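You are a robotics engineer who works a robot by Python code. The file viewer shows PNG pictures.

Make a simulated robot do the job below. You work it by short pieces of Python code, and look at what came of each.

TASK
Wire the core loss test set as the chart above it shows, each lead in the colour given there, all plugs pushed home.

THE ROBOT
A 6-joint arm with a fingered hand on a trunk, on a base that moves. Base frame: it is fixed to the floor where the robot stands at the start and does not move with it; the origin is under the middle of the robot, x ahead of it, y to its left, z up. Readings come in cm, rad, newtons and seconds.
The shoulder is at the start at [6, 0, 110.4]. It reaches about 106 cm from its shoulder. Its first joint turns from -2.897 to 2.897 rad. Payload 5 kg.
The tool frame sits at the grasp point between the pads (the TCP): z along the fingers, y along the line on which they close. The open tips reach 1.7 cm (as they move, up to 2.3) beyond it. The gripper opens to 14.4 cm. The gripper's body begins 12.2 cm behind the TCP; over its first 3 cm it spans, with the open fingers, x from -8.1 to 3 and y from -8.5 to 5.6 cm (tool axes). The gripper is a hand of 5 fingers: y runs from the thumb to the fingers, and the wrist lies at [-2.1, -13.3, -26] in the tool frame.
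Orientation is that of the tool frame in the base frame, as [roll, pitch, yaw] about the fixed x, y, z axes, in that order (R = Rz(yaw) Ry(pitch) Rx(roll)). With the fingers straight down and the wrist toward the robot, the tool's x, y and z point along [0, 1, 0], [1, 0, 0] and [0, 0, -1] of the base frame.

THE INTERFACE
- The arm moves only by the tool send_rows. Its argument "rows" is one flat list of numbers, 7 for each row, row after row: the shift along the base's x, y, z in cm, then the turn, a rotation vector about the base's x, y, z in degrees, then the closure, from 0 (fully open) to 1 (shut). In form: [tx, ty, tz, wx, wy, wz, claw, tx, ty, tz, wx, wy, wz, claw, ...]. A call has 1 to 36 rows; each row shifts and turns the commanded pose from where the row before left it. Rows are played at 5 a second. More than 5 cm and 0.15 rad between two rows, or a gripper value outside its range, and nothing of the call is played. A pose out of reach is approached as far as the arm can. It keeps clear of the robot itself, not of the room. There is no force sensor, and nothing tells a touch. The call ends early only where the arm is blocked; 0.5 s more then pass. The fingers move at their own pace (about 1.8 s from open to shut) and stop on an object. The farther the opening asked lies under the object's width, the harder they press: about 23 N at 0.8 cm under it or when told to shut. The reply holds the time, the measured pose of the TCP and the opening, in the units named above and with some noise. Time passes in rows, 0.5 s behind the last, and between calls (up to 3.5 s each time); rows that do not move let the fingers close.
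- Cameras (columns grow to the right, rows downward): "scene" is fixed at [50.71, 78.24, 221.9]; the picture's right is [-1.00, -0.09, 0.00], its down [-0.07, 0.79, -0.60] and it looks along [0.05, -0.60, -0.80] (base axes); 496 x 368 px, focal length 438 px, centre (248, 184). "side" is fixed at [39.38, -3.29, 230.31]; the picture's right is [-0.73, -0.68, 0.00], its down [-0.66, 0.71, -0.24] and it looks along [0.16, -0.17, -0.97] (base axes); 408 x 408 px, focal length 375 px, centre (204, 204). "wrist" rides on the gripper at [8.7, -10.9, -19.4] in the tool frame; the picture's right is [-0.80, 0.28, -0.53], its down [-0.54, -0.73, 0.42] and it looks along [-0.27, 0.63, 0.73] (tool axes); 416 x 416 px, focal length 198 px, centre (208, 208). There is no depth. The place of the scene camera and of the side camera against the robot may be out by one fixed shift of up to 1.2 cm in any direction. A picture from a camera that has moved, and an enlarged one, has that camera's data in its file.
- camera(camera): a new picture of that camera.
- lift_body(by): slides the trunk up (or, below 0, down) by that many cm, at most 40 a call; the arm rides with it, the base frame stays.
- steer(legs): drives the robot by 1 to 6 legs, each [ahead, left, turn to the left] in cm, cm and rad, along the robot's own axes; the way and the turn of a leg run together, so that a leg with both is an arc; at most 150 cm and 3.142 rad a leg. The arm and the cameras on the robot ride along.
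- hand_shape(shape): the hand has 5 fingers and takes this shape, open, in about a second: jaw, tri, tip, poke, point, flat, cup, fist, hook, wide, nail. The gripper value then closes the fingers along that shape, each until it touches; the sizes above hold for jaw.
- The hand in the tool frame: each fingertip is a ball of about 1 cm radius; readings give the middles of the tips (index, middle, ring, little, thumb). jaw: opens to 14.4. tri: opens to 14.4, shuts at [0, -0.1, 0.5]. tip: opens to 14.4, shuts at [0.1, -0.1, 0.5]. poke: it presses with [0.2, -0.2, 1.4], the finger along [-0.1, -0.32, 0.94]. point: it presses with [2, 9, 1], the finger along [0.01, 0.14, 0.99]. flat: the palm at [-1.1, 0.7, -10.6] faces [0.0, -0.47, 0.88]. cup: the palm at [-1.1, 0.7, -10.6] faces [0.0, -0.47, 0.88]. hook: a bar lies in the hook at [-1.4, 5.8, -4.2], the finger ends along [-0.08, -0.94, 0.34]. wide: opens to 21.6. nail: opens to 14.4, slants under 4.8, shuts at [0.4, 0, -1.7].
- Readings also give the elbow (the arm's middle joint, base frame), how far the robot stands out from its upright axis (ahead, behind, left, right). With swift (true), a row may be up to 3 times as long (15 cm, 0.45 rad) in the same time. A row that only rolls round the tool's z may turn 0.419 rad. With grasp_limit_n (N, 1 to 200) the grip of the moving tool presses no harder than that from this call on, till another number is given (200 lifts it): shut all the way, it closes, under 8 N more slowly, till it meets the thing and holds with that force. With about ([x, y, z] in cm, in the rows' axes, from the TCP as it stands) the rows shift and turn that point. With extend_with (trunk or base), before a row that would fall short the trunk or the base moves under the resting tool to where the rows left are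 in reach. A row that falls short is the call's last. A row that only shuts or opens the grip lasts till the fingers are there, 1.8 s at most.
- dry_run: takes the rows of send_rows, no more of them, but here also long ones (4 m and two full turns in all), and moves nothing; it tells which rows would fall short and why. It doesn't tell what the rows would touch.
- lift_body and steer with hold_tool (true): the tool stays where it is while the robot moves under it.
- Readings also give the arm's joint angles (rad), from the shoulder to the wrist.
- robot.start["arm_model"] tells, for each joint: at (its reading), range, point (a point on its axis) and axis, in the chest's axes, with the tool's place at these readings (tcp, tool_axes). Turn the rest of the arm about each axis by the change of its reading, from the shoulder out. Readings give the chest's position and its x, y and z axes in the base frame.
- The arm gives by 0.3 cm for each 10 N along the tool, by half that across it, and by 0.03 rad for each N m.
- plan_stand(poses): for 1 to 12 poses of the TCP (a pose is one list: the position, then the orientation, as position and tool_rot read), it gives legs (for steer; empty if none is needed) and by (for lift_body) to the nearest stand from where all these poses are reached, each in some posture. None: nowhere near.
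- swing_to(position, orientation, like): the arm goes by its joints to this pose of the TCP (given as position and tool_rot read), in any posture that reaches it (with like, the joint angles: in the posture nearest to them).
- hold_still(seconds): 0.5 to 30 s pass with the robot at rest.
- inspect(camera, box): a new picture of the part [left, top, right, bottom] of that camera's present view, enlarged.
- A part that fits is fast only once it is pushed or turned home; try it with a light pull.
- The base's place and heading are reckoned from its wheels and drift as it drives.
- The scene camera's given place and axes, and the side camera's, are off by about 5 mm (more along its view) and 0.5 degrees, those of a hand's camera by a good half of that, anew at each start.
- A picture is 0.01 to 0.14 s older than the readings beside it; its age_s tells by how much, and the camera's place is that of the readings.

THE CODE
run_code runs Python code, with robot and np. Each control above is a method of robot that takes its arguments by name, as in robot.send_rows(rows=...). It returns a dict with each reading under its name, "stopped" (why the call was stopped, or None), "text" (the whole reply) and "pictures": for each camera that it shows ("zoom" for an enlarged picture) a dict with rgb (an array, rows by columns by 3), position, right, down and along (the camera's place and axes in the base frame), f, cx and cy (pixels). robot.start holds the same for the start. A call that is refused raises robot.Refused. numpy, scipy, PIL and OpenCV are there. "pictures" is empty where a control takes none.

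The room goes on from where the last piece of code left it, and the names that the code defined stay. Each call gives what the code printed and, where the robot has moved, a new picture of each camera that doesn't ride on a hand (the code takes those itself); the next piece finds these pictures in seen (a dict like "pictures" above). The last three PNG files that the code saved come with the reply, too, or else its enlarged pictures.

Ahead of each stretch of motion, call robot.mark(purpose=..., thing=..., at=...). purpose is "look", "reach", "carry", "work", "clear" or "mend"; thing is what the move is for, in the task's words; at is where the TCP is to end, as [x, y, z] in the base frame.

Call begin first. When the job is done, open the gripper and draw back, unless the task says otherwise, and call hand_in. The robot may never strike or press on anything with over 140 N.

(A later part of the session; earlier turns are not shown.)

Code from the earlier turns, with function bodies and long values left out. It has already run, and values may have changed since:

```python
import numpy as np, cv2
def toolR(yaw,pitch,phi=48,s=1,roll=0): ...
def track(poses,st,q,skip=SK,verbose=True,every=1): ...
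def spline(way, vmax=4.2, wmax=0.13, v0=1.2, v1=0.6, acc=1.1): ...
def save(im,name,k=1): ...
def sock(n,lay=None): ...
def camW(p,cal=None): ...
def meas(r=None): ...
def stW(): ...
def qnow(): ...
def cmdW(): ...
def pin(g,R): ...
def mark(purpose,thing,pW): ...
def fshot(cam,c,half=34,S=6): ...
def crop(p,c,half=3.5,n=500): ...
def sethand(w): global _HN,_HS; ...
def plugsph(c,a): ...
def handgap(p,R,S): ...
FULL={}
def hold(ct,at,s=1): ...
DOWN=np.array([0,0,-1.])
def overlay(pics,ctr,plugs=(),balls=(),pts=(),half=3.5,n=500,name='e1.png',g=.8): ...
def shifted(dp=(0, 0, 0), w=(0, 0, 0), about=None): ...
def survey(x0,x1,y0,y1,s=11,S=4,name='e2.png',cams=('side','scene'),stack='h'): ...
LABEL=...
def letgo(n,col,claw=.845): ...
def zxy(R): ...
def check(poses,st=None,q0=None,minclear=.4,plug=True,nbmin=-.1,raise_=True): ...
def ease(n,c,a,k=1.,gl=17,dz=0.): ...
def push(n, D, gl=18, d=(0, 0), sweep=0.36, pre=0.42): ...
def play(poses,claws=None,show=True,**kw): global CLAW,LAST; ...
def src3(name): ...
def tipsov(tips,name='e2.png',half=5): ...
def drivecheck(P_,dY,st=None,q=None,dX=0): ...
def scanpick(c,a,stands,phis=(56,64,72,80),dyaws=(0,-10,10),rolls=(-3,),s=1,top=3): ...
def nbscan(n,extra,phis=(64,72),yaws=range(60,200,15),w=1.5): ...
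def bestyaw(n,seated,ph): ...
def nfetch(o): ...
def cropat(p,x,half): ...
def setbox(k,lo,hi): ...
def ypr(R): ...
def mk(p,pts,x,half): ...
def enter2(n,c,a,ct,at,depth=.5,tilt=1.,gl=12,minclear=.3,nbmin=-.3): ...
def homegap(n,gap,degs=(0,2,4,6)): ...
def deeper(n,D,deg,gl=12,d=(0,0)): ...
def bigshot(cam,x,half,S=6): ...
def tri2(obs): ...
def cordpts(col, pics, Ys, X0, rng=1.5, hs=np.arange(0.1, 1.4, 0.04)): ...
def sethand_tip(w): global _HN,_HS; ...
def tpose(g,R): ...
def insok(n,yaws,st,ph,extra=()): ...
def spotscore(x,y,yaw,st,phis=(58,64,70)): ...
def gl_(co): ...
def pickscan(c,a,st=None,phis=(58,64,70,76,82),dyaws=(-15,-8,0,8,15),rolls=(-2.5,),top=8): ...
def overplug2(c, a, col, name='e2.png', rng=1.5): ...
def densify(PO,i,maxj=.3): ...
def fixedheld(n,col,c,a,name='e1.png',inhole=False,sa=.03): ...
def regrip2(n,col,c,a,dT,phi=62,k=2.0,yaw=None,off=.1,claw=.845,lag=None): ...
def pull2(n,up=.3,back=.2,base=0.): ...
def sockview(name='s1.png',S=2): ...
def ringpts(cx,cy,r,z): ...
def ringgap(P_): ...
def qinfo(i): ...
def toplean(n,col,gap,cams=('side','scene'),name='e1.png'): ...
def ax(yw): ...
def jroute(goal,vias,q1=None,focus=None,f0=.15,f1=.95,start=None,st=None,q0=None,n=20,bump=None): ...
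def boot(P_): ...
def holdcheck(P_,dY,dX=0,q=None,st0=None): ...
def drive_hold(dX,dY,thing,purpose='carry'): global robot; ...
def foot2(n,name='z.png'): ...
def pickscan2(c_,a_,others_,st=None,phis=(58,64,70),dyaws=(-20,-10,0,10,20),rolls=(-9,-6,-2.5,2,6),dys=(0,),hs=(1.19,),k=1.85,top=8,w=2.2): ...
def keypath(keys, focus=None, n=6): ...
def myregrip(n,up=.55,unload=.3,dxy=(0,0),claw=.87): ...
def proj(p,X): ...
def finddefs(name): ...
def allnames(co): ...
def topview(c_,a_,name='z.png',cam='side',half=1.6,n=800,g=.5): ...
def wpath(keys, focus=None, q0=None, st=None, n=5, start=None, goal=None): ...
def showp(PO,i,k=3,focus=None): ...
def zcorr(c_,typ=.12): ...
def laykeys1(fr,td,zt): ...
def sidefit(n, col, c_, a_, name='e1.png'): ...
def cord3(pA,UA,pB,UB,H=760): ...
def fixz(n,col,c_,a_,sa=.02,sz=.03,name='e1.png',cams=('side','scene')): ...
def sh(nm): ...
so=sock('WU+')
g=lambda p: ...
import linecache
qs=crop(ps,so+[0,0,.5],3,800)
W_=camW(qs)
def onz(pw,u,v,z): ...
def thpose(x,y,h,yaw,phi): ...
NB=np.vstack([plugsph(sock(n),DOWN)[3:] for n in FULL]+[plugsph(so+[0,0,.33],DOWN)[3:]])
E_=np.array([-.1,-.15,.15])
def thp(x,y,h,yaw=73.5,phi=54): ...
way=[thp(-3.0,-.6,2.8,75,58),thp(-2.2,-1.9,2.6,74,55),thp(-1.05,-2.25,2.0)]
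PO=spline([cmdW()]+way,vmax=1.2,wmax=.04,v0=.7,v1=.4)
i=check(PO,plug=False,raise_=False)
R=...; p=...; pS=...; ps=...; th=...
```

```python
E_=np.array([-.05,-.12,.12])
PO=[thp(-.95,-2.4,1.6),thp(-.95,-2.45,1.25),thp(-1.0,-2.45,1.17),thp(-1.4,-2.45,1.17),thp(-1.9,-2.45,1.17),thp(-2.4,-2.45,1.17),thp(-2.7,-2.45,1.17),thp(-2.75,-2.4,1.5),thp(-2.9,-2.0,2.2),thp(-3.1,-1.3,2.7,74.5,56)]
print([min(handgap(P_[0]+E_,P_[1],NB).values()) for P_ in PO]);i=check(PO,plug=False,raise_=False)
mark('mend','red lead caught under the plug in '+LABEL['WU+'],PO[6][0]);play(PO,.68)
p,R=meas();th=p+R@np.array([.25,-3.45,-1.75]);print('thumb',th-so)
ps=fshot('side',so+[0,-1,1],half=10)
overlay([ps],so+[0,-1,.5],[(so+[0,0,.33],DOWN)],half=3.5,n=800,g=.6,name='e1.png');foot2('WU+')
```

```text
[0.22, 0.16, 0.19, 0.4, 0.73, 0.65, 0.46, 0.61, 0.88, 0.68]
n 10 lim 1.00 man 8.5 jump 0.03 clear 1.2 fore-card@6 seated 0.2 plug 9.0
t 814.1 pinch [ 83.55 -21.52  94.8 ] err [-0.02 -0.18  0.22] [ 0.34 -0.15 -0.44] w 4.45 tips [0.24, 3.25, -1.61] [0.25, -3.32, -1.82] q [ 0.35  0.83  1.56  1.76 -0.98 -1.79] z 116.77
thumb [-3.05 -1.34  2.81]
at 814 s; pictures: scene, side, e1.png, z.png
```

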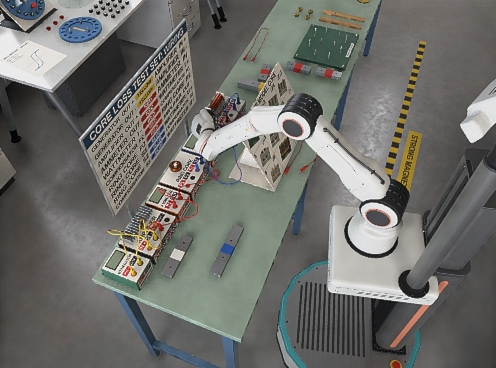

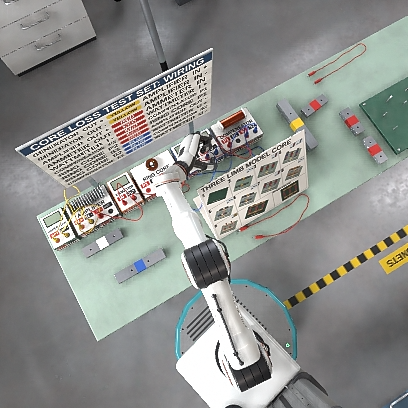

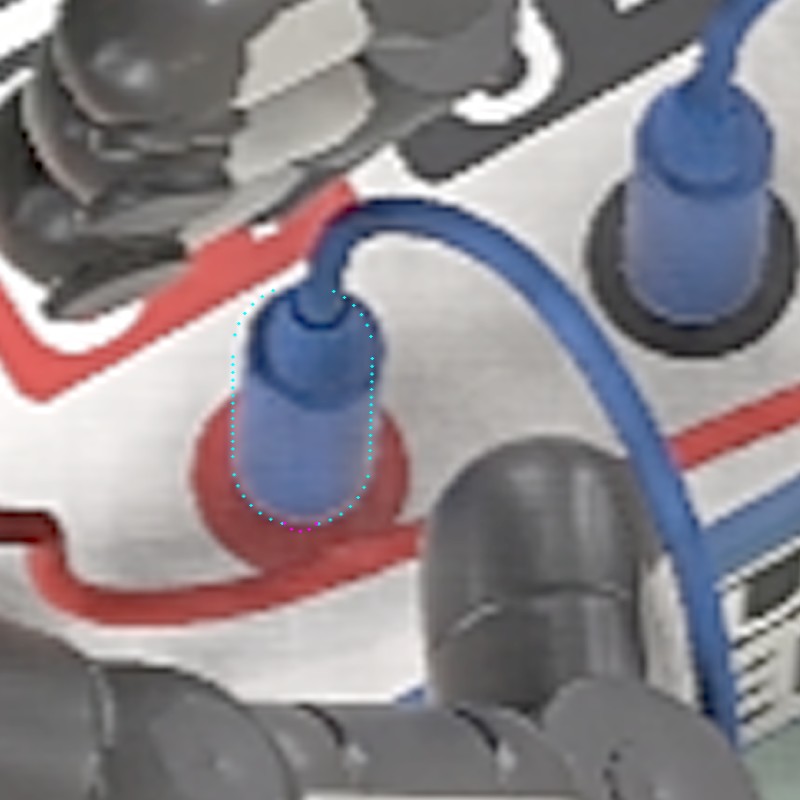

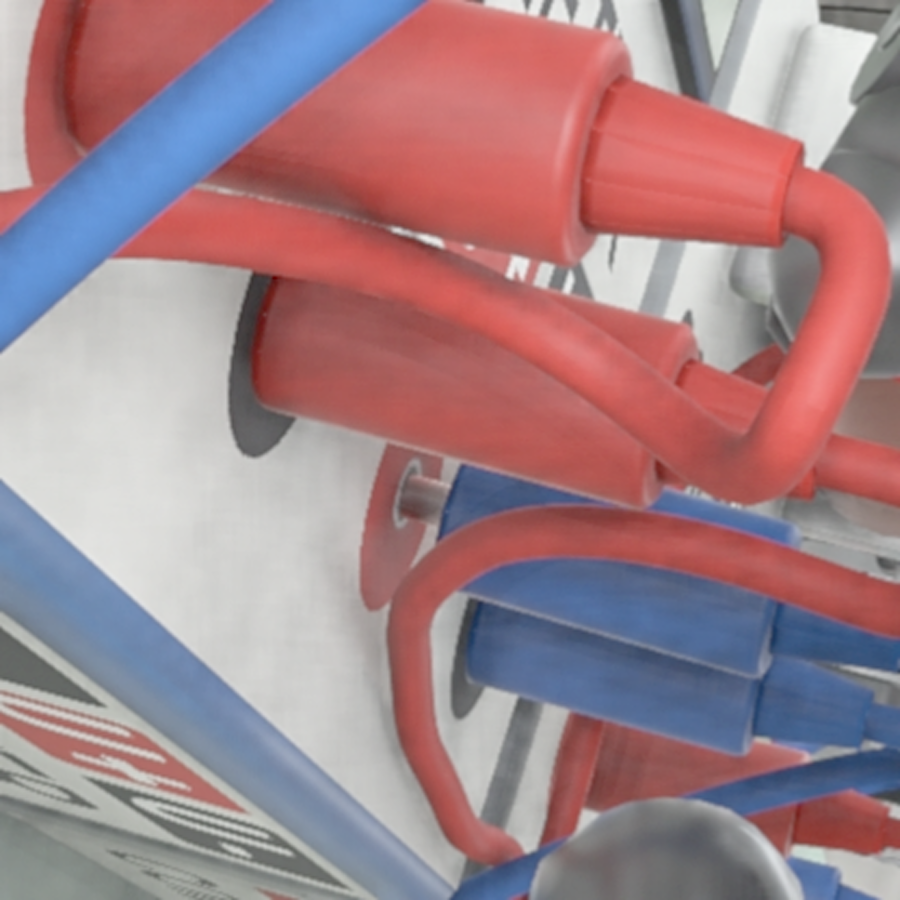

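```python
E_=np.array([-.02,-.14,.22])
Rg=toolR(76,90,61);Pg=pin(np.array([83.25,-19.85,94.5])-E_,Rg)
Pm=pin(np.array([83.5,-20.6,94.85])-E_,toolR(75,90,58.5))
PO=[Pm,pin(np.array([83.3,-20.0,94.65])-E_,toolR(75.7,90,60.5)),Pg,Pg]
sethand(2.2);print([handgap(P_[0]+E_,P_[1],NB) for P_ in PO[1:3]]);i=check(PO,plug=False,raise_=False)
mark('reach','plug in '+LABEL['WU+'],Pg[0]);play(PO,[.7,.76,.845,.845],grasp_limit_n=8,show=False);play([Pg]*2,1.0,grasp_limit_n=10)
ps=fshot('side',so+[0,0,1],half=10)
overlay([ps],so+[0,0,1.5],[(so+[0,0,.33],DOWN)],half=3.5,n=800,g=.6,name='e1.png');foot2('WU+')
```

```text
[{'palm': 2.04, 'thumb': 0.36, 'index': 0.93, 'curl': 0.35, 'cam': 4.45}, {'palm': 1.81, 'thumb': 0.41, 'index': 0.81, 'curl': 0.28, 'cam': 4.59}]
n 4 lim 0.98 man 9.4 jump 0.04 clear 2.8 cam-inst@2 seated 1.4 plug 9.0
t 817.3 pinch [ 83.32 -19.87  94.46] err [ 0.03 -0.16  0.17] [ 0.32 -0.3  -0.6 ] w 0.38 tips [0.48, 0.85, -1.45] [0.26, -1.91, -1.81] q [ 0.31  0.85  1.58  1.73 -1.08 -1.72] z 116.77
at 817 s; pictures: scene, side, e1.png, z.png
```

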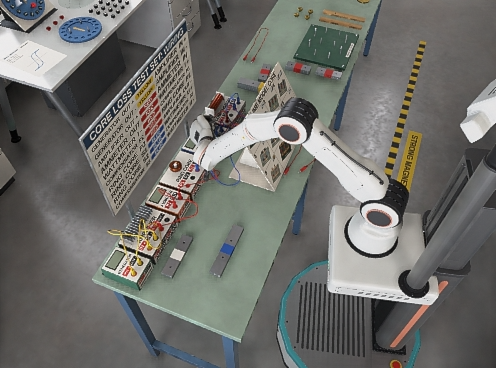

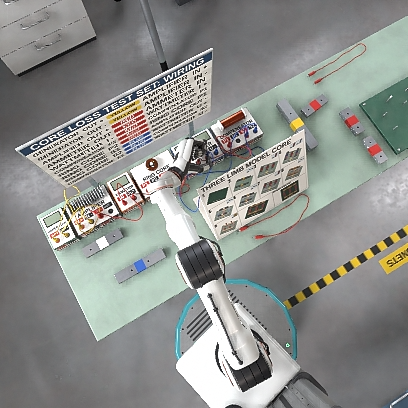

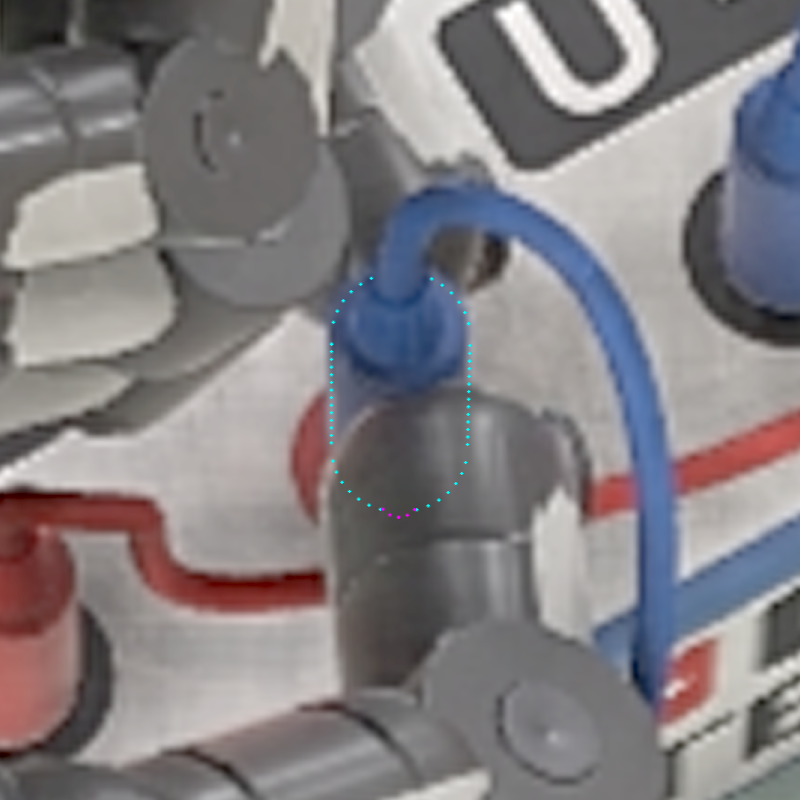

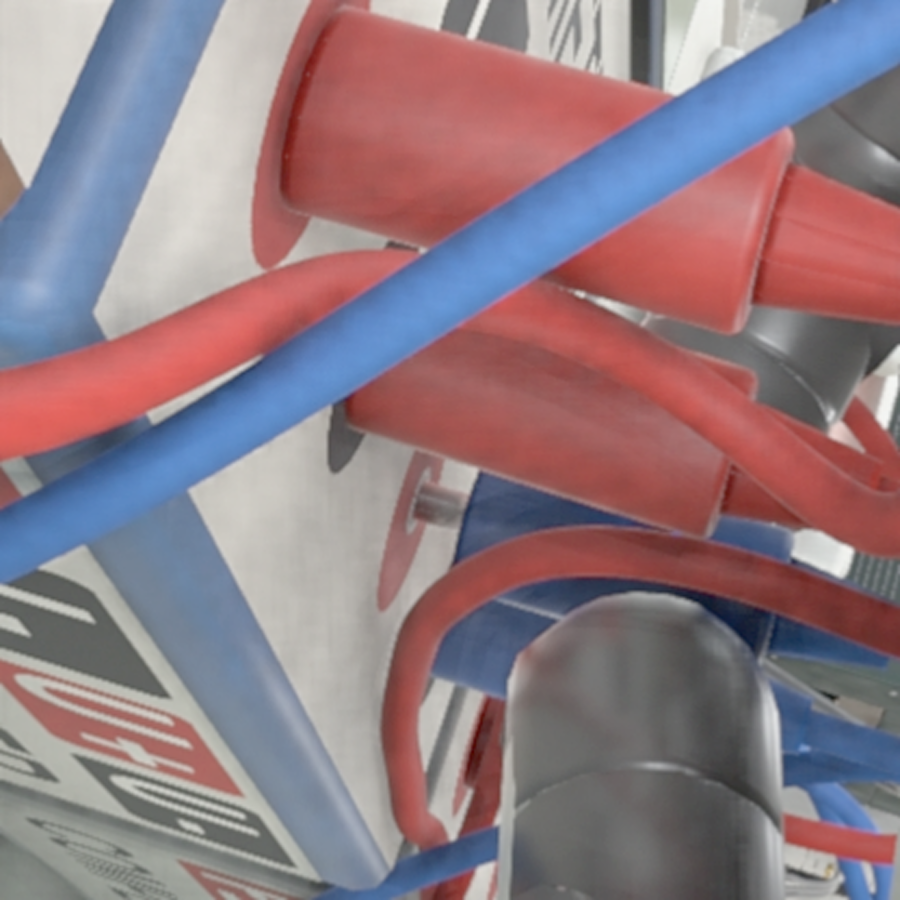

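```python
push('WU+',.45,gl=19,d=(0,-.12),sweep=.34,pre=.35)
foot2('WU+')
hold(cmdW()[1].T@(so-cmdW()[0]),cmdW()[1].T@DOWN,1)
c,a=toplean('WU+','b',0.05,cams=('side',))
```

```text
t 818.6 pinch [ 83.17 -19.85  94.24] err [ 0.22 -0.1   0.76] [ 0.08 -0.3  -0.62] w 0.33 tips [0.48, 0.85, -1.45] [0.18, -1.81, -1.86] q [ 0.31  0.86  1.58  1.72 -1.09 -1.72] z 116.77
WU+ n [13] gap 0.05 lean [ 3.98 -2.19]
at 819 s; pictures: scene, side, z.png, e1.png
```

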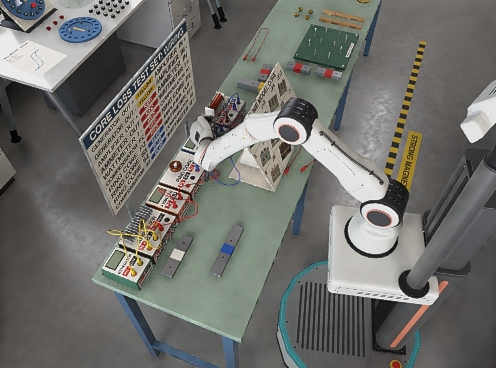

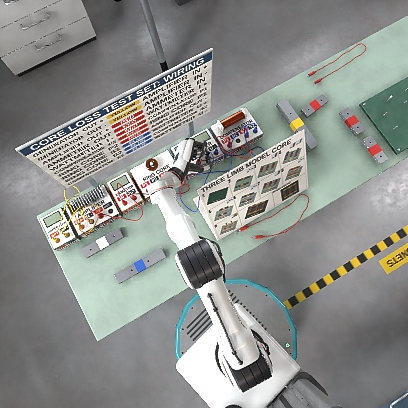

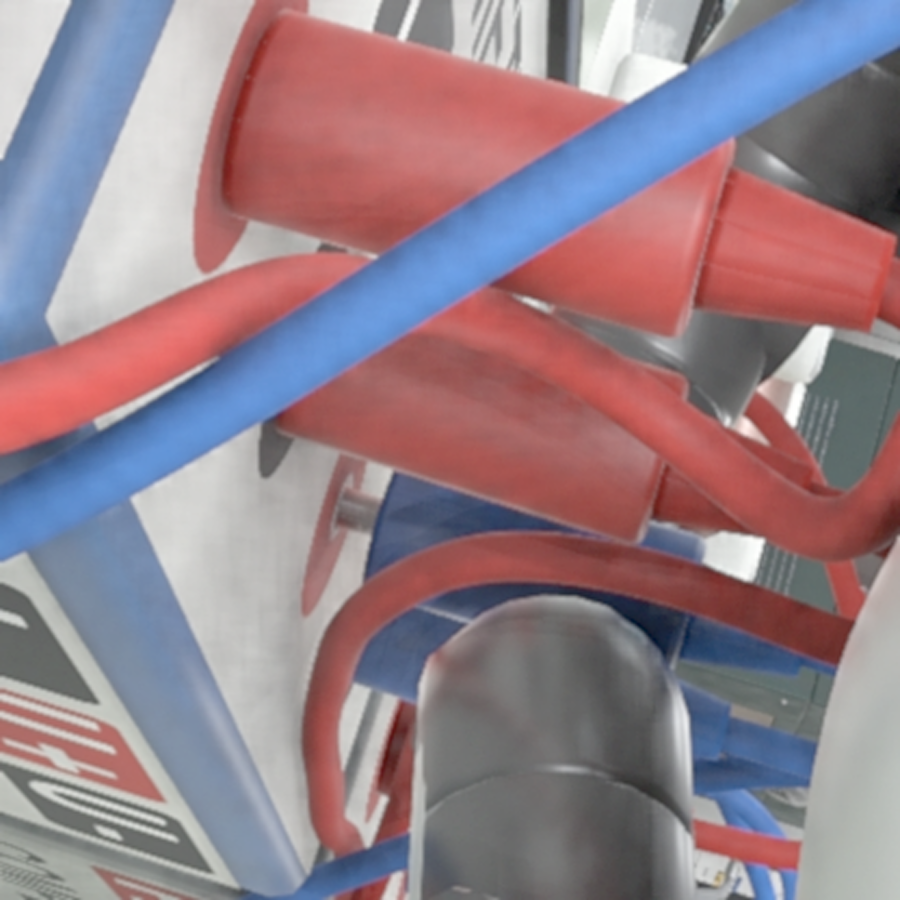

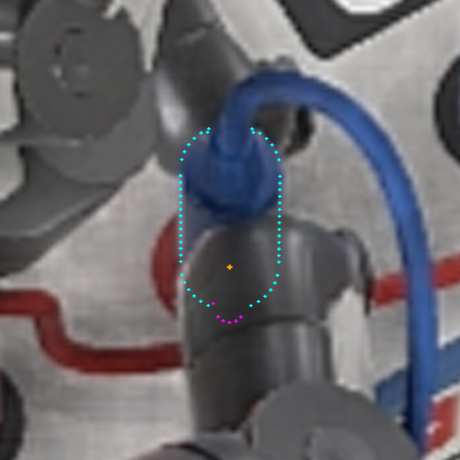

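```python
hold(cmdW()[1].T@(so+[0,0,.3]-cmdW()[0]-[0,0,.6]),cmdW()[1].T@DOWN,1)
c,a=toplean('WU+','b',0.29,cams=('side',))
ease('WU+',c,a,k=.8,gl=23,dz=-.3)
foot2('WU+')
c,a=toplean('WU+','b',0.05,cams=('side',))
```

```text
WU+ n [12] gap 0.29 lean [ 1.79 -1.11]
ease [-0.09  0.05]
t 819.7 pinch [ 83.12 -19.88  93.88] err [ 0.25 -0.18  0.7 ] [ 0.02 -0.31 -0.62] w 0.38 tips [0.54, 1.0, -1.48] [0.26, -1.68, -1.74] q [ 0.3   0.86  1.58  1.72 -1.09 -1.71] z 116.77
WU+ n [12] gap 0.05 lean [0.55 0.55]
at 820 s; pictures: scene, side, z.png, e1.png
```

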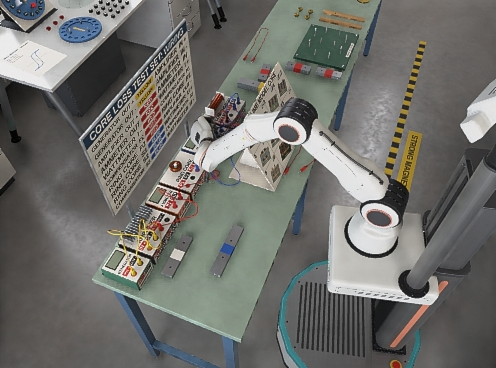

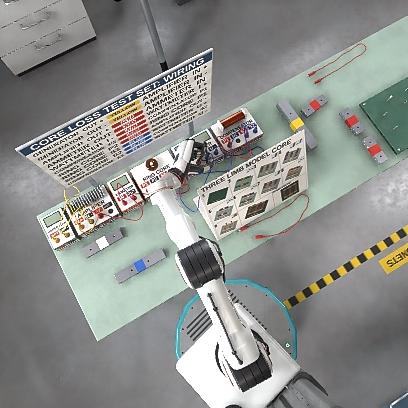

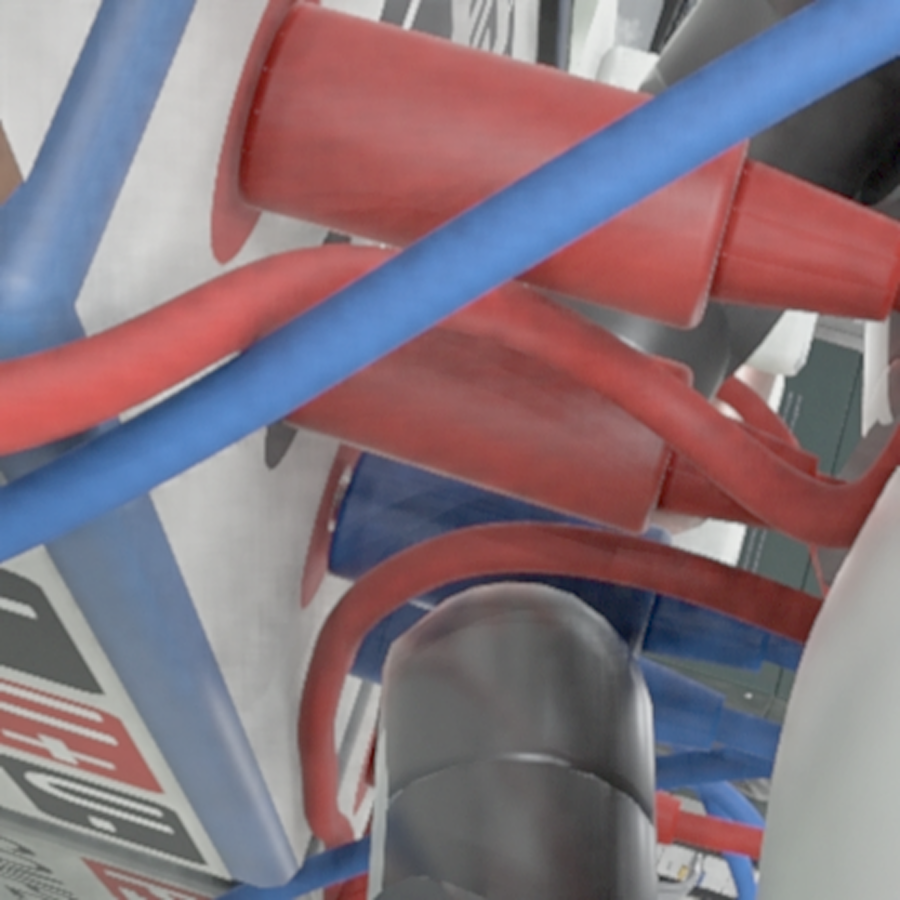

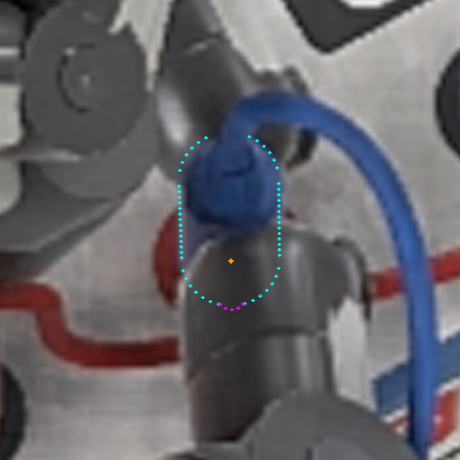

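```python
mark('work','plug into '+LABEL['WU+'],cmdW()[0]+[0,0,-.22])
play([shifted([.03,0,-.12]),shifted([-.05,-.04,-.22]),shifted([0,0,-.22])],1.0,grasp_limit_n=23)
foot2('WU+')
```

```text
t 820.6 pinch [ 83.07 -19.91  93.66] err [ 0.2  -0.22  0.7 ] [ 0.07 -0.35 -0.74] w 0.38 tips [0.54, 1.0, -1.48] [0.27, -1.73, -1.84] q [ 0.3   0.87  1.58  1.72 -1.09 -1.71] z 116.77
at 821 s; pictures: scene, side, z.png
```

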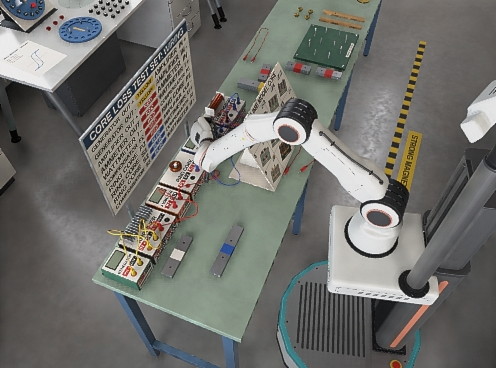

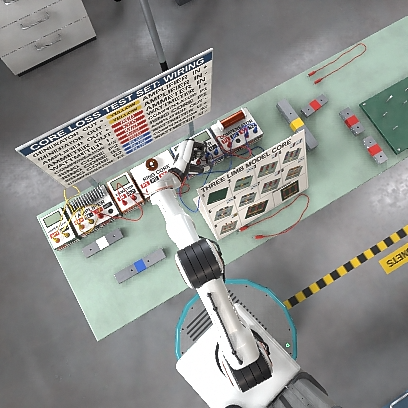

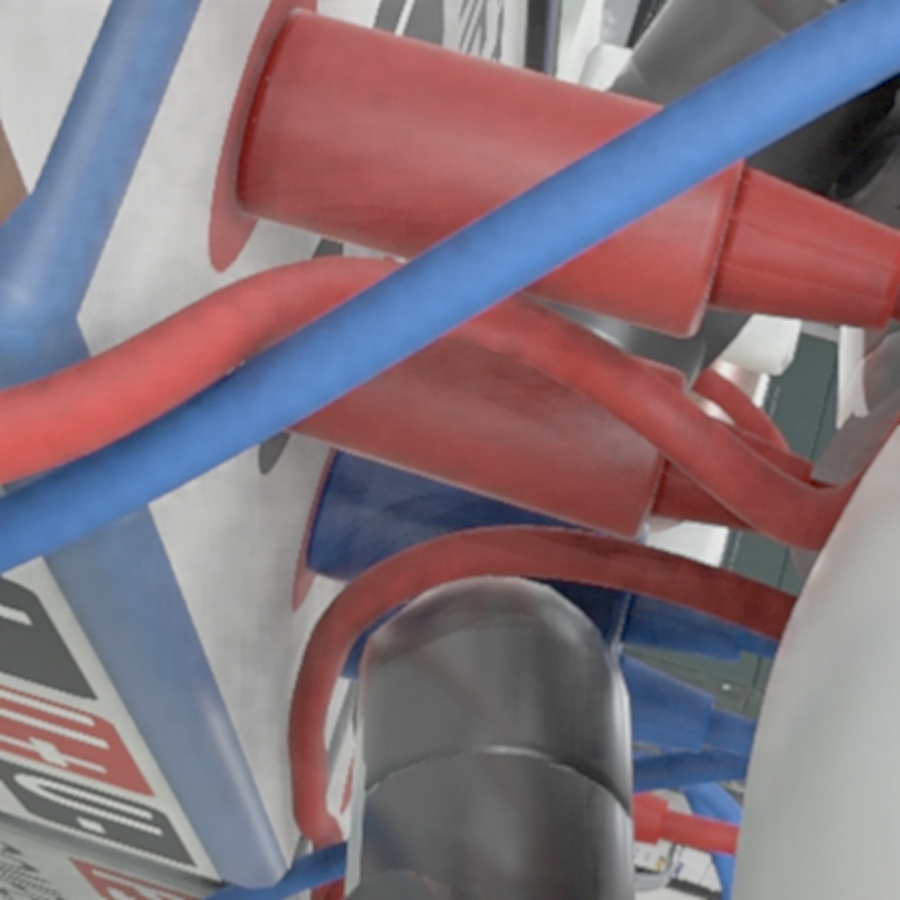

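```python
pull2('WU+',base=.2)
foot2('WU+')
```

```text
t 821.6 pinch [ 83.18 -19.91  93.97] err [ 0.12 -0.16  0.21] [ 0.11  0.05 -0.6 ] w 0.26 tips [0.49, 0.93, -1.38] [0.33, -1.83, -1.7] q [ 0.3   0.86  1.58  1.73 -1.09 -1.72] z 116.76
at 822 s; pictures: scene, side, z.png
```

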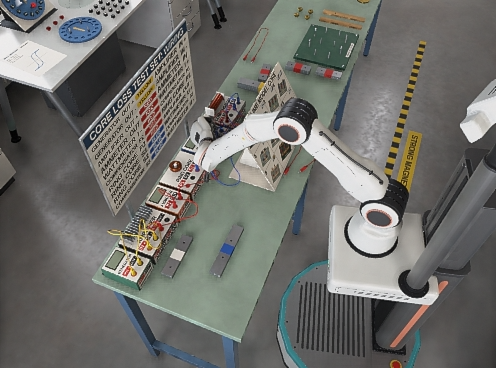

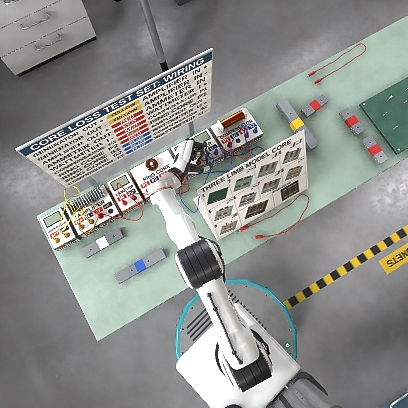

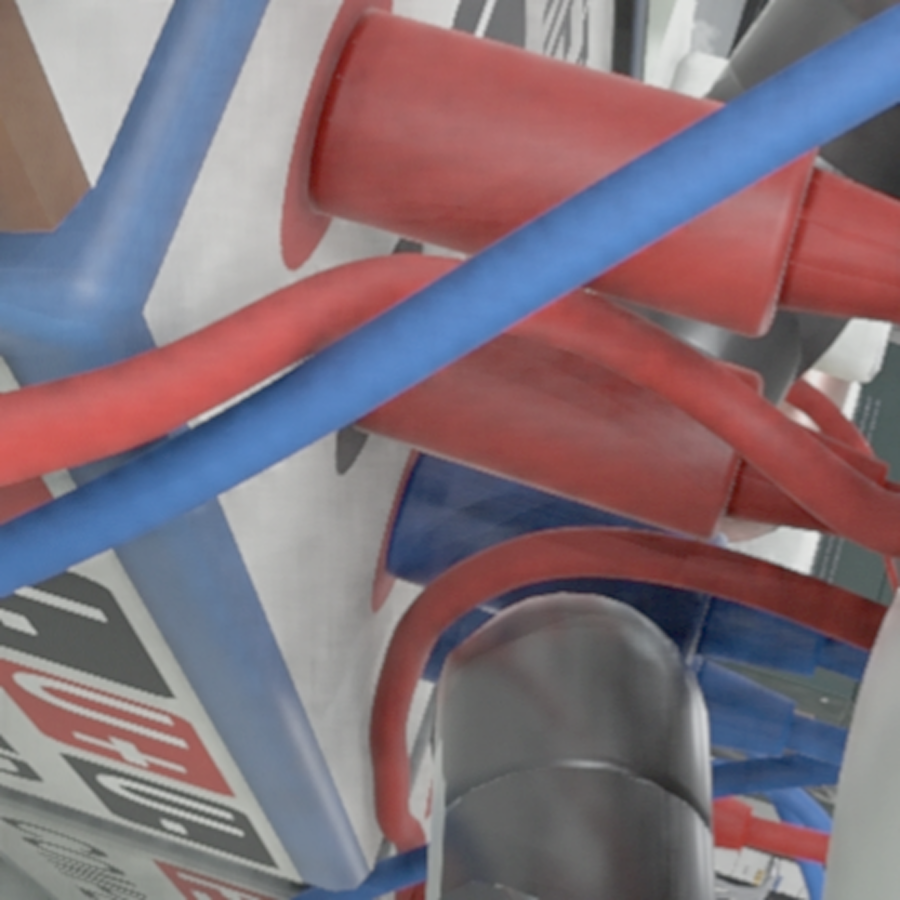

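```python
letgo('WU+','b')
for nm in ['pickscan','pickscan2','pickgoal','insok','bestyaw','jroute','wpath','keypath','locate','overplug2','zcorr','grab','lift0','measure','align','enter2','hold','hangpos','survey']:
    print('#',nm);sh(nm)
```

```text
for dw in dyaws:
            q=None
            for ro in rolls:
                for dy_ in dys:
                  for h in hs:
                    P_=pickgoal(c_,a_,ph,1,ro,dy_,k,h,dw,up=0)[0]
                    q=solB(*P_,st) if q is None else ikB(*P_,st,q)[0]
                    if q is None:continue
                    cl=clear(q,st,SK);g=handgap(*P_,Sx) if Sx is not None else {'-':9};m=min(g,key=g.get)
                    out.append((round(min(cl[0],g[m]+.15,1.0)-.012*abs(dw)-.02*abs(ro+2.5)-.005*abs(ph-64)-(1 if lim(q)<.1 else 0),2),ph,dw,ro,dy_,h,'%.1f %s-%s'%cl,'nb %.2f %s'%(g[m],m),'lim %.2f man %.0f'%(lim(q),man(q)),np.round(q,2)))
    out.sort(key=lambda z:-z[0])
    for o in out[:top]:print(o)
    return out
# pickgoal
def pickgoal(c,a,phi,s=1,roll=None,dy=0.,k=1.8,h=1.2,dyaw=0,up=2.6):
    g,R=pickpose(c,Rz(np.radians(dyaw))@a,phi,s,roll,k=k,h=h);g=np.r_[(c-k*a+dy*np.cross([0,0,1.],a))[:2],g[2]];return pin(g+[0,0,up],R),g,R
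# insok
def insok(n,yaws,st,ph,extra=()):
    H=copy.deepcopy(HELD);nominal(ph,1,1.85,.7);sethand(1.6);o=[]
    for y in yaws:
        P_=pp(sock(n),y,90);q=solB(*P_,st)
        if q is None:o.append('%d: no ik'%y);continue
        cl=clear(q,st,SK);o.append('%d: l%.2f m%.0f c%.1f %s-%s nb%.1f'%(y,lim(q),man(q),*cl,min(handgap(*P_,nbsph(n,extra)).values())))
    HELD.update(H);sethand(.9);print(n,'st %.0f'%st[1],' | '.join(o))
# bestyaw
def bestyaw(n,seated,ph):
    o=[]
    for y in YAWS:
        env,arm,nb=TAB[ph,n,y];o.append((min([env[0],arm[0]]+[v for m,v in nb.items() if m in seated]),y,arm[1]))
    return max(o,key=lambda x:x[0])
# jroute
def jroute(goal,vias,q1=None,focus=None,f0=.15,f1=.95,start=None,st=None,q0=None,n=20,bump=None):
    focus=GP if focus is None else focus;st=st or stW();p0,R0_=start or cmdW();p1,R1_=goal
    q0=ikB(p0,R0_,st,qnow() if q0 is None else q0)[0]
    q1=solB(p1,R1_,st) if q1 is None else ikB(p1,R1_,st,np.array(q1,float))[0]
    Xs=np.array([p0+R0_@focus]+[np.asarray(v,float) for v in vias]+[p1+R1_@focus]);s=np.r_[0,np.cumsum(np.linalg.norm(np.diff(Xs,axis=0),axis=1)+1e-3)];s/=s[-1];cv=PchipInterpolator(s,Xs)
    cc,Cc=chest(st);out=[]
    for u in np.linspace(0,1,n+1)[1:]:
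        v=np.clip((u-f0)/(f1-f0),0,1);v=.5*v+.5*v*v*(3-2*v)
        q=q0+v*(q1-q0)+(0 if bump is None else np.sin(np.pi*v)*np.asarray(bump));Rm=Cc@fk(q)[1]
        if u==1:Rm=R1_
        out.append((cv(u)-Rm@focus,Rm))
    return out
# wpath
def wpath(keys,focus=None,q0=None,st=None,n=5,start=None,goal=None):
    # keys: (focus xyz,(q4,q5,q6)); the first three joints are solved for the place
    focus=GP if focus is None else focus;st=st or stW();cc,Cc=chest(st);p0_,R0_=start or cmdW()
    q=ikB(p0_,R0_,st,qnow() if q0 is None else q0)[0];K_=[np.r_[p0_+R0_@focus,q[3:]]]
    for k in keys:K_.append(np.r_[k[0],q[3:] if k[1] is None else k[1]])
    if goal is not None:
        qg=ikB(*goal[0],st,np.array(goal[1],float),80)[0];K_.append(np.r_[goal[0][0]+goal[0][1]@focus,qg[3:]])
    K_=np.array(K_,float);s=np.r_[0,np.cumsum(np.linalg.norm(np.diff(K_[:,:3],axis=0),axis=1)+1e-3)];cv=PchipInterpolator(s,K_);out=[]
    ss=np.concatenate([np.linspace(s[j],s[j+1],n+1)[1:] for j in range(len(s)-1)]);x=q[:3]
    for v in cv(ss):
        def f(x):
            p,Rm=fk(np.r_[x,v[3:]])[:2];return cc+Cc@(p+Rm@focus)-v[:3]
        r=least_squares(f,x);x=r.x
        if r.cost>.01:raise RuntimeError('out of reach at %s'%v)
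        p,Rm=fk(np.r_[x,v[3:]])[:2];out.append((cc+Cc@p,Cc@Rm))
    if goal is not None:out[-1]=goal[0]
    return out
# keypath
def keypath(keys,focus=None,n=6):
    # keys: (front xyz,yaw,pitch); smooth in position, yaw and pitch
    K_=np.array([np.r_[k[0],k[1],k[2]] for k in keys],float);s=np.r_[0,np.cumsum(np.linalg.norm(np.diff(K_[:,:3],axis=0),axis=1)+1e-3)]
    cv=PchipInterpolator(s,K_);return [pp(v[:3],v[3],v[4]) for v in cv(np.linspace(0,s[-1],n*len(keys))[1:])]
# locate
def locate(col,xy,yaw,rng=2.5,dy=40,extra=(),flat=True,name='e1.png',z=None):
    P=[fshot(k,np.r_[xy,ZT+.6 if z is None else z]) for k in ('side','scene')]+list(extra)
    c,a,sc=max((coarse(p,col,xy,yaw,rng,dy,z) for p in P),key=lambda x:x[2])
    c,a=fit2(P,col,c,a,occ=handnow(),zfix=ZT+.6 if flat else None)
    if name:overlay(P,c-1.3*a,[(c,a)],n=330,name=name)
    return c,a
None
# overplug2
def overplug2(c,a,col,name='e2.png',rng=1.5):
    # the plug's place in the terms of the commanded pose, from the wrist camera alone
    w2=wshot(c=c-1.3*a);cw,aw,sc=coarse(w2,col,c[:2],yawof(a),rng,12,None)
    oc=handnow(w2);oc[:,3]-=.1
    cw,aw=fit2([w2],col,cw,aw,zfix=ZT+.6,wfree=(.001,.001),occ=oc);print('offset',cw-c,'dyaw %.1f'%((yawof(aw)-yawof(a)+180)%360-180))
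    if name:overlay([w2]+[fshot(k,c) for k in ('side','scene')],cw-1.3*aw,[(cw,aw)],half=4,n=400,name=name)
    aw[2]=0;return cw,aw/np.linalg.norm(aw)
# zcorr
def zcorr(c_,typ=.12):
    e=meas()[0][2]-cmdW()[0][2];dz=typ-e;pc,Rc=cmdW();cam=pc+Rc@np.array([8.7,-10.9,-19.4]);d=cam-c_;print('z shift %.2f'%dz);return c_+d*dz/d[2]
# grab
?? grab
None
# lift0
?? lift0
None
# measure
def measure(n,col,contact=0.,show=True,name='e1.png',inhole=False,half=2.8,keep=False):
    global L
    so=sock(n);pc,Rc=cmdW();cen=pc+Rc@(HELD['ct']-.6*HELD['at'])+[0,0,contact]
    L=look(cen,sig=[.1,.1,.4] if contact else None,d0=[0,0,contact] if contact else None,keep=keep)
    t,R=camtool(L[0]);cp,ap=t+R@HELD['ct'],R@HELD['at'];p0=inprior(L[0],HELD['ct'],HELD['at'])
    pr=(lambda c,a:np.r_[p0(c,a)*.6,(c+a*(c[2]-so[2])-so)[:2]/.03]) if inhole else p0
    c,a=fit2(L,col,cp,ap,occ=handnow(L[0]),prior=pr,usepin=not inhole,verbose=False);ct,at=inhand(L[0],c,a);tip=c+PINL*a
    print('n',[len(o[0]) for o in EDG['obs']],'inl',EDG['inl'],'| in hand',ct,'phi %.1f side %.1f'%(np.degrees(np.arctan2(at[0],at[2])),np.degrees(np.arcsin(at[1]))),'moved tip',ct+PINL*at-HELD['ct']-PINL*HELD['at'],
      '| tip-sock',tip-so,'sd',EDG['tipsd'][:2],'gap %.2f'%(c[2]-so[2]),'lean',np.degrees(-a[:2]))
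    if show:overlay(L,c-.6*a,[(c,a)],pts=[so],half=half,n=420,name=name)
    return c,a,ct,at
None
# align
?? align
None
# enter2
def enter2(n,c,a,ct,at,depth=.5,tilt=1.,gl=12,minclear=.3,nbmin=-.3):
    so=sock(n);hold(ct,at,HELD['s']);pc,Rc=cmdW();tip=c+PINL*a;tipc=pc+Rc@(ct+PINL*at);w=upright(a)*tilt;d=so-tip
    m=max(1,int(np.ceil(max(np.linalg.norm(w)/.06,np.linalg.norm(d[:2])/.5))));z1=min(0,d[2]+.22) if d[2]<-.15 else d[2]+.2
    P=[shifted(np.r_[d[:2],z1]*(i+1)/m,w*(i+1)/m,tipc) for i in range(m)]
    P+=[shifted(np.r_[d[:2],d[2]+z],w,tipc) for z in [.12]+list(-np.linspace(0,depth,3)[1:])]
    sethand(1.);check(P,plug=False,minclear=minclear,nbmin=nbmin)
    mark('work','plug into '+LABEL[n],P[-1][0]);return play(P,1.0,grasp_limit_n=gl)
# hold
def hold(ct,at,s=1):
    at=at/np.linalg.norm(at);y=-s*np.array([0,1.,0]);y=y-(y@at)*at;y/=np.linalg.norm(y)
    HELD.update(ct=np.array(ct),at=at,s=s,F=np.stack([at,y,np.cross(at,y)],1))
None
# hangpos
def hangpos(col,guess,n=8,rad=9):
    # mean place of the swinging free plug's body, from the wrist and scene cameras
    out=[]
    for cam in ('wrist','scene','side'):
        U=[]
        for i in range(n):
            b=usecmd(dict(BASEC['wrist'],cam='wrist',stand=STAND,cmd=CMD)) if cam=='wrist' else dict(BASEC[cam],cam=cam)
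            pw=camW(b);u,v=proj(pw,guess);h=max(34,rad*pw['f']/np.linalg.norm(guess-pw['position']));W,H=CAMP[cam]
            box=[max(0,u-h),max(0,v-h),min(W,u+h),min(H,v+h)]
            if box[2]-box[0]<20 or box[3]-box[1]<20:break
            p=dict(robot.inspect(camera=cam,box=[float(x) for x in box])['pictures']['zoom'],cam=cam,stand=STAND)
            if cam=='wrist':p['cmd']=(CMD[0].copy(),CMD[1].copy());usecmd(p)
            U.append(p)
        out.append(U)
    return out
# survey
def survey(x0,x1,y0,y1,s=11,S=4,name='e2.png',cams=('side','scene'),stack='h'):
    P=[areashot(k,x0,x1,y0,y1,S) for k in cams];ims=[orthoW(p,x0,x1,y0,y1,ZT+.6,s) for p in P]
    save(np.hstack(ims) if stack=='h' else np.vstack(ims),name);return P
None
at 823 s; pictures: scene, side
```

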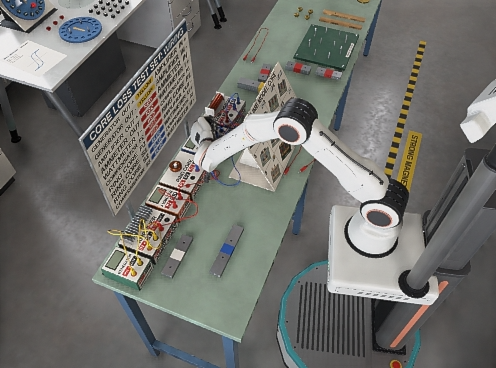

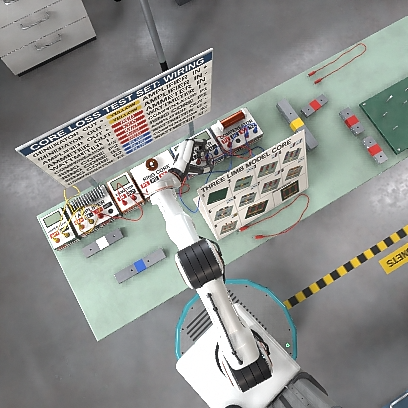

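```python
def sh2(nm):
    ks=sorted([k for k in linecache.cache if k.startswith('code')],key=lambda s:int(s[4:]))
    best=None
    for k in ks:
        txt=''.join(linecache.cache[k][2]);j=txt.rfind('def '+nm+'(')
        if j>=0 and (j==0 or txt[j-1] in "\n'"):
            L_=txt[j:].split('\n');o=[L_[0]]
            for l in L_[1:]:
                if l.startswith(' '):o.append(l)
                else:break
            best=k+' '+'\n'.join(o)
    print(best)
for nm in ['grab','lift0','align','pickscan','pickscan2','check','drive','drive_hold','relocal','sockview','nominal','spotscore']:sh2(nm)
P_s=survey(42,70,-56,-5,s=14)
pc_=fshot('side',np.array([92,0,135.]),half=100,S=4);save(pc_['rgb'],'s1.png')
```

```text
code174 def grab(c,a,col,what,phi=62,s=1,roll=None,dy=0.,k=1.8,h=1.2,gl=6,dyaw=0,claw=None,sink=0.):
    _,g,R=pickgoal(c,a,phi,s,roll,dy,k,h,dyaw);P=pin(g,R)
    sethand(2.2);poses=spline([cmdW(),(P[0]+[0,0,1.0],R),P],vmax=1.4,v0=.8,v1=.35);i=track(poses,stW(),qnow(),verbose=False);print('clear',i['clear'],'lim',i['lim'])
    mark('reach',what,P[0]);play(poses,claw,show=False)
    if sink:play([(P[0]-[0,0,sink*u],R) for u in (0,.5,1,1,1,1)],1.0,grasp_limit_n=gl,show=False)
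    play([cmdW()],1.0,grasp_limit_n=gl);w0=LAST['gripper_width']
    t,Rt=cmdW();hold(Rt.T@(c-t),Rt.T@a,s);return w0
code99 def lift0(what,col,lift=(.1,.4,1.0,1.8),gl=8,show=True):
    global L
    p,R=cmdW();mark('carry',what,p+[0,0,lift[-1]]);play([(p+[0,0,z],R) for z in lift],1.0,grasp_limit_n=gl)
    return seeheld(col,show=show)
code115 def align(n,c,a,ct,at,h=.28,tilt=1.,gl=12):
    so=sock(n);hold(ct,at,HELD['s']);pc,Rc=cmdW();tip=c+PINL*a;tipc=pc+Rc@(ct+PINL*at);w=upright(a)*tilt;d=so+[0,0,h]-tip
    m=max(2,int(np.ceil(max(np.linalg.norm(w)/.05,np.linalg.norm(d)/.4))))
    P=[shifted(np.r_[d[:2]*min(1,(i+1.5)/m),d[2]*(i+1)/m],w*(i+1)/m,tipc) for i in range(m)]
    sethand(1.);check(P,minclear=.2,plug=False,nbmin=-.6)
    mark('carry','plug to '+LABEL[n],P[-1][0]);return play(P,1.0,grasp_limit_n=gl)
code306 def pickscan(c,a,st=None,phis=(58,64,70,76,82),dyaws=(-15,-8,0,8,15),rolls=(-2.5,),top=8):
    st=st or stW();o=[]
    for ph in phis:
        for dy_ in dyaws:
            for ro in rolls:
                _,g,R=pickgoal(c,a,ph,1,ro,0.,1.85,1.2,dy_);P_=pin(g,R);q=solB(*P_,st)
                if q is None:continue
                cl=clear(q,st,SK);Hs=handsph(*P_);D=envsd(Hs[:,:3])-Hs[:,3:4];ci=D[:,1].min();nb=min(handgap(*P_,nbsph()).values())
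                o.append((round(float(min(cl[0],ci,nb,lim(q)*10,man(q)/2,1.5)-abs(dy_)*.02-abs(ph-62)*.02),2),ph,dy_,ro,'%.1f %s-%s'%cl,'inst %.1f nb %.1f lim %.2f man %.0f'%(ci,nb,lim(q),man(q))))
    o.sort(key=lambda x:-x[0])
    for x in o[:top]:print(x)
code404 def pickscan2(c_,a_,others_,st=None,phis=(58,64,70),dyaws=(-20,-10,0,10,20),rolls=(-9,-6,-2.5,2,6),dys=(0,),hs=(1.19,),k=1.85,top=8,w=2.2):
    st=st or stW();sethand(w);Sx=np.vstack([plugsph(*o) for o in others_]) if others_ else None;out=[]
    for ph in phis:
        for dw in dyaws:
            q=None
            for ro in rolls:
                for dy_ in dys:
                  for h in hs:
                    P_=pickgoal(c_,a_,ph,1,ro,dy_,k,h,dw,up=0)[0]
                    q=solB(*P_,st) if q is None else ikB(*P_,st,q)[0]
                    if q is None:continue
                    cl=clear(q,st,SK);g=handgap(*P_,Sx) if Sx is not None else {'-':9};m=min(g,key=g.get)
                    out.append((round(min(cl[0],g[m]+.15,1.0)-.012*abs(dw)-.02*abs(ro+2.5)-.005*abs(ph-64)-(1 if lim(q)<.1 else 0),2),ph,dw,ro,dy_,h,'%.1f %s-%s'%cl,'nb %.2f %s'%(g[m],m),'lim %.2f man %.0f'%(lim(q),man(q)),np.round(q,2)))
    out.sort(key=lambda z:-z[0])
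    for o in out[:top]:print(o)
    return out
code111 def check(poses,st=None,q0=None,minclear=.4,plug=True,nbmin=-.1,raise_=True):
    i=track(poses,st or stW(),qnow() if q0 is None else q0,verbose=False);nb=min(min(handgap(*P_,nbsph()).values()) for P_ in poses);pc=plugclear(poses) if plug else 9
    s='no ik' if i is None else 'n %d lim %.2f man %.1f jump %.2f clear %.1f %s-%s@%d seated %.1f plug %.1f'%(i['n'],i['lim'],i['man'],i['jump'],*i['clear'],nb,pc);print(s)
    ok=i is not None and i['lim']>.03 and i['man']>1.8 and i['clear'][0]>=minclear and nb>=nbmin and pc>.05
    if raise_ and not ok:raise RuntimeError('not safe: '+s)
    return i
code178 def drive(dX,dY,turn=0.,purpose='carry',thing='lead'):
    global LAST,STAND
    A,t=OW();R0,t0=basepose(LAST);d=R0.T@A.T@np.array([dX,dY,0.]);mark(purpose,thing,cmdW()[0]+[dX,dY,0])
    r=robot.steer(legs=[[float(d[0]),float(d[1]),float(turn)]]);LAST=r;LOG.append(r);R1,t1=basepose(r);M=R1@R0.T
    CMD[0]=M@(CMD[0]-t0)+t1;CMD[1]=M@CMD[1]
    k=max(CAL['stands'])+1;CAL['stands'][k]=CAL['stands'][STAND].copy();STAND=k
    print('stopped',r['stopped'],'base',np.round(stW(),2));status();return r
code386 def drive_hold(dX,dY,thing,purpose='carry'):
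    global robot
    real=robot;keep=[CMD[0].copy(),CMD[1].copy()];e0=meas()[0]-cmdW()[0];pW=cmdW()[0].copy()
    class Px:
        def __getattr__(s,k):return getattr(real,k)
        def steer(s,legs):return real.steer(legs=legs,hold_tool=True)
        def mark(s,purpose,thing,at):return real.mark(purpose=purpose,thing=thing,at=[float(x) for x in keep[0]])
    robot=Px()
    try:drive(dX,dY,purpose=purpose,thing=thing)
    finally:robot=real
    CMD[0],CMD[1]=keep;print('err before',e0,'after');status();print(LAST['text'][:300])
code178 def relocal(rng=2.,S=3,maxd=70,show='s3.png',sig=(2,2,.02)):
    # the new stand's place from the sockets in the hand camera
    p=wshot(S=S);s0=CAL['stands'][STAND].copy();oc=handnow(p);A,t=OW();cb=A.T@(camW(p)['position']-t)
    for R_ in (rng,.5):
        pw=camW(p);ns=[n for n in names if n not in FULL and np.linalg.norm(sock(n)-pw['position'])<maxd];obs={n:v[0] for n,v in viewshift(p,ns,oc,R_).items()}
        if len(obs)<2:print('too few sockets',list(obs));return False
        X=np.array([sock(n) for n in obs]);U=np.array(list(obs.values()))
        def res(x):
            CAL['stands'][STAND]=x;A2,t2=OW();A0,t0=OW(s0);bp=basepose(LAST)[1]
            return np.r_[((proj(camW(p),X)-U)/(.0015*p['f'])).ravel(),((A2@bp+t2)-(A0@bp+t0))[:2]/sig[:2],(x[2]-s0[2])/sig[2]]
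        f=least_squares(res,CAL['stands'][STAND].copy(),loss='cauchy' if R_<1 else 'soft_l1',f_scale=2,x_scale=[.1,.1,.002]);res(f.x)
        print(list(obs),np.round(np.linalg.norm(f.fun[:-3].reshape(-1,2),axis=1),1),'stand',f.x-s0,np.round(stW(),3))
    p['obs']=obs
    if show:im=p['rgb'].copy();dots(im,proj(camW(p),np.array([sock(n) for n in names])),(0,255,0),2);save(im,show,.75)
    return True
code330 def sockview(name='s1.png',S=2):
    w=wshot(box=[0,0,416,416],S=S);pw=camW(w);im=Image.fromarray(w['rgb'].copy());d=ImageDraw.Draw(im)
    for n in names:
        if (sock(n)-pw['position'])@pw['along']>3:
            u,v=proj(pw,sock(n));d.ellipse([u-2,v-2,u+2,v+2],fill=(0,255,0))
    im.save(name)
code47 def nominal(phi,s=1,k=1.65,off=.77):
    f=np.radians(phi);at=np.array([s*np.sin(f),0,np.cos(f)]);d=np.array([-s*np.cos(f),0,np.sin(f)]);hold(GP+k*at+off*d,at,s)
code291 def spotscore(x,y,yaw,st,phis=(58,64,70)):
    a_=np.array([np.cos(np.radians(yaw)),np.sin(np.radians(yaw)),0]);c_=np.array([x,y,ZT+.6]);best=-9
    for ph in phis:
        _,g,R=pickgoal(c_,a_,ph,1,-2.5,0.,1.85,1.2,0);P_=pin(g,R);q=solB(*P_,st)
        if q is None:continue
        best=max(best,min(clear(q,st,SK)[0],lim(q)*10,man(q)/2))
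    return best
at 823 s; pictures: e2.png, s1.png
```

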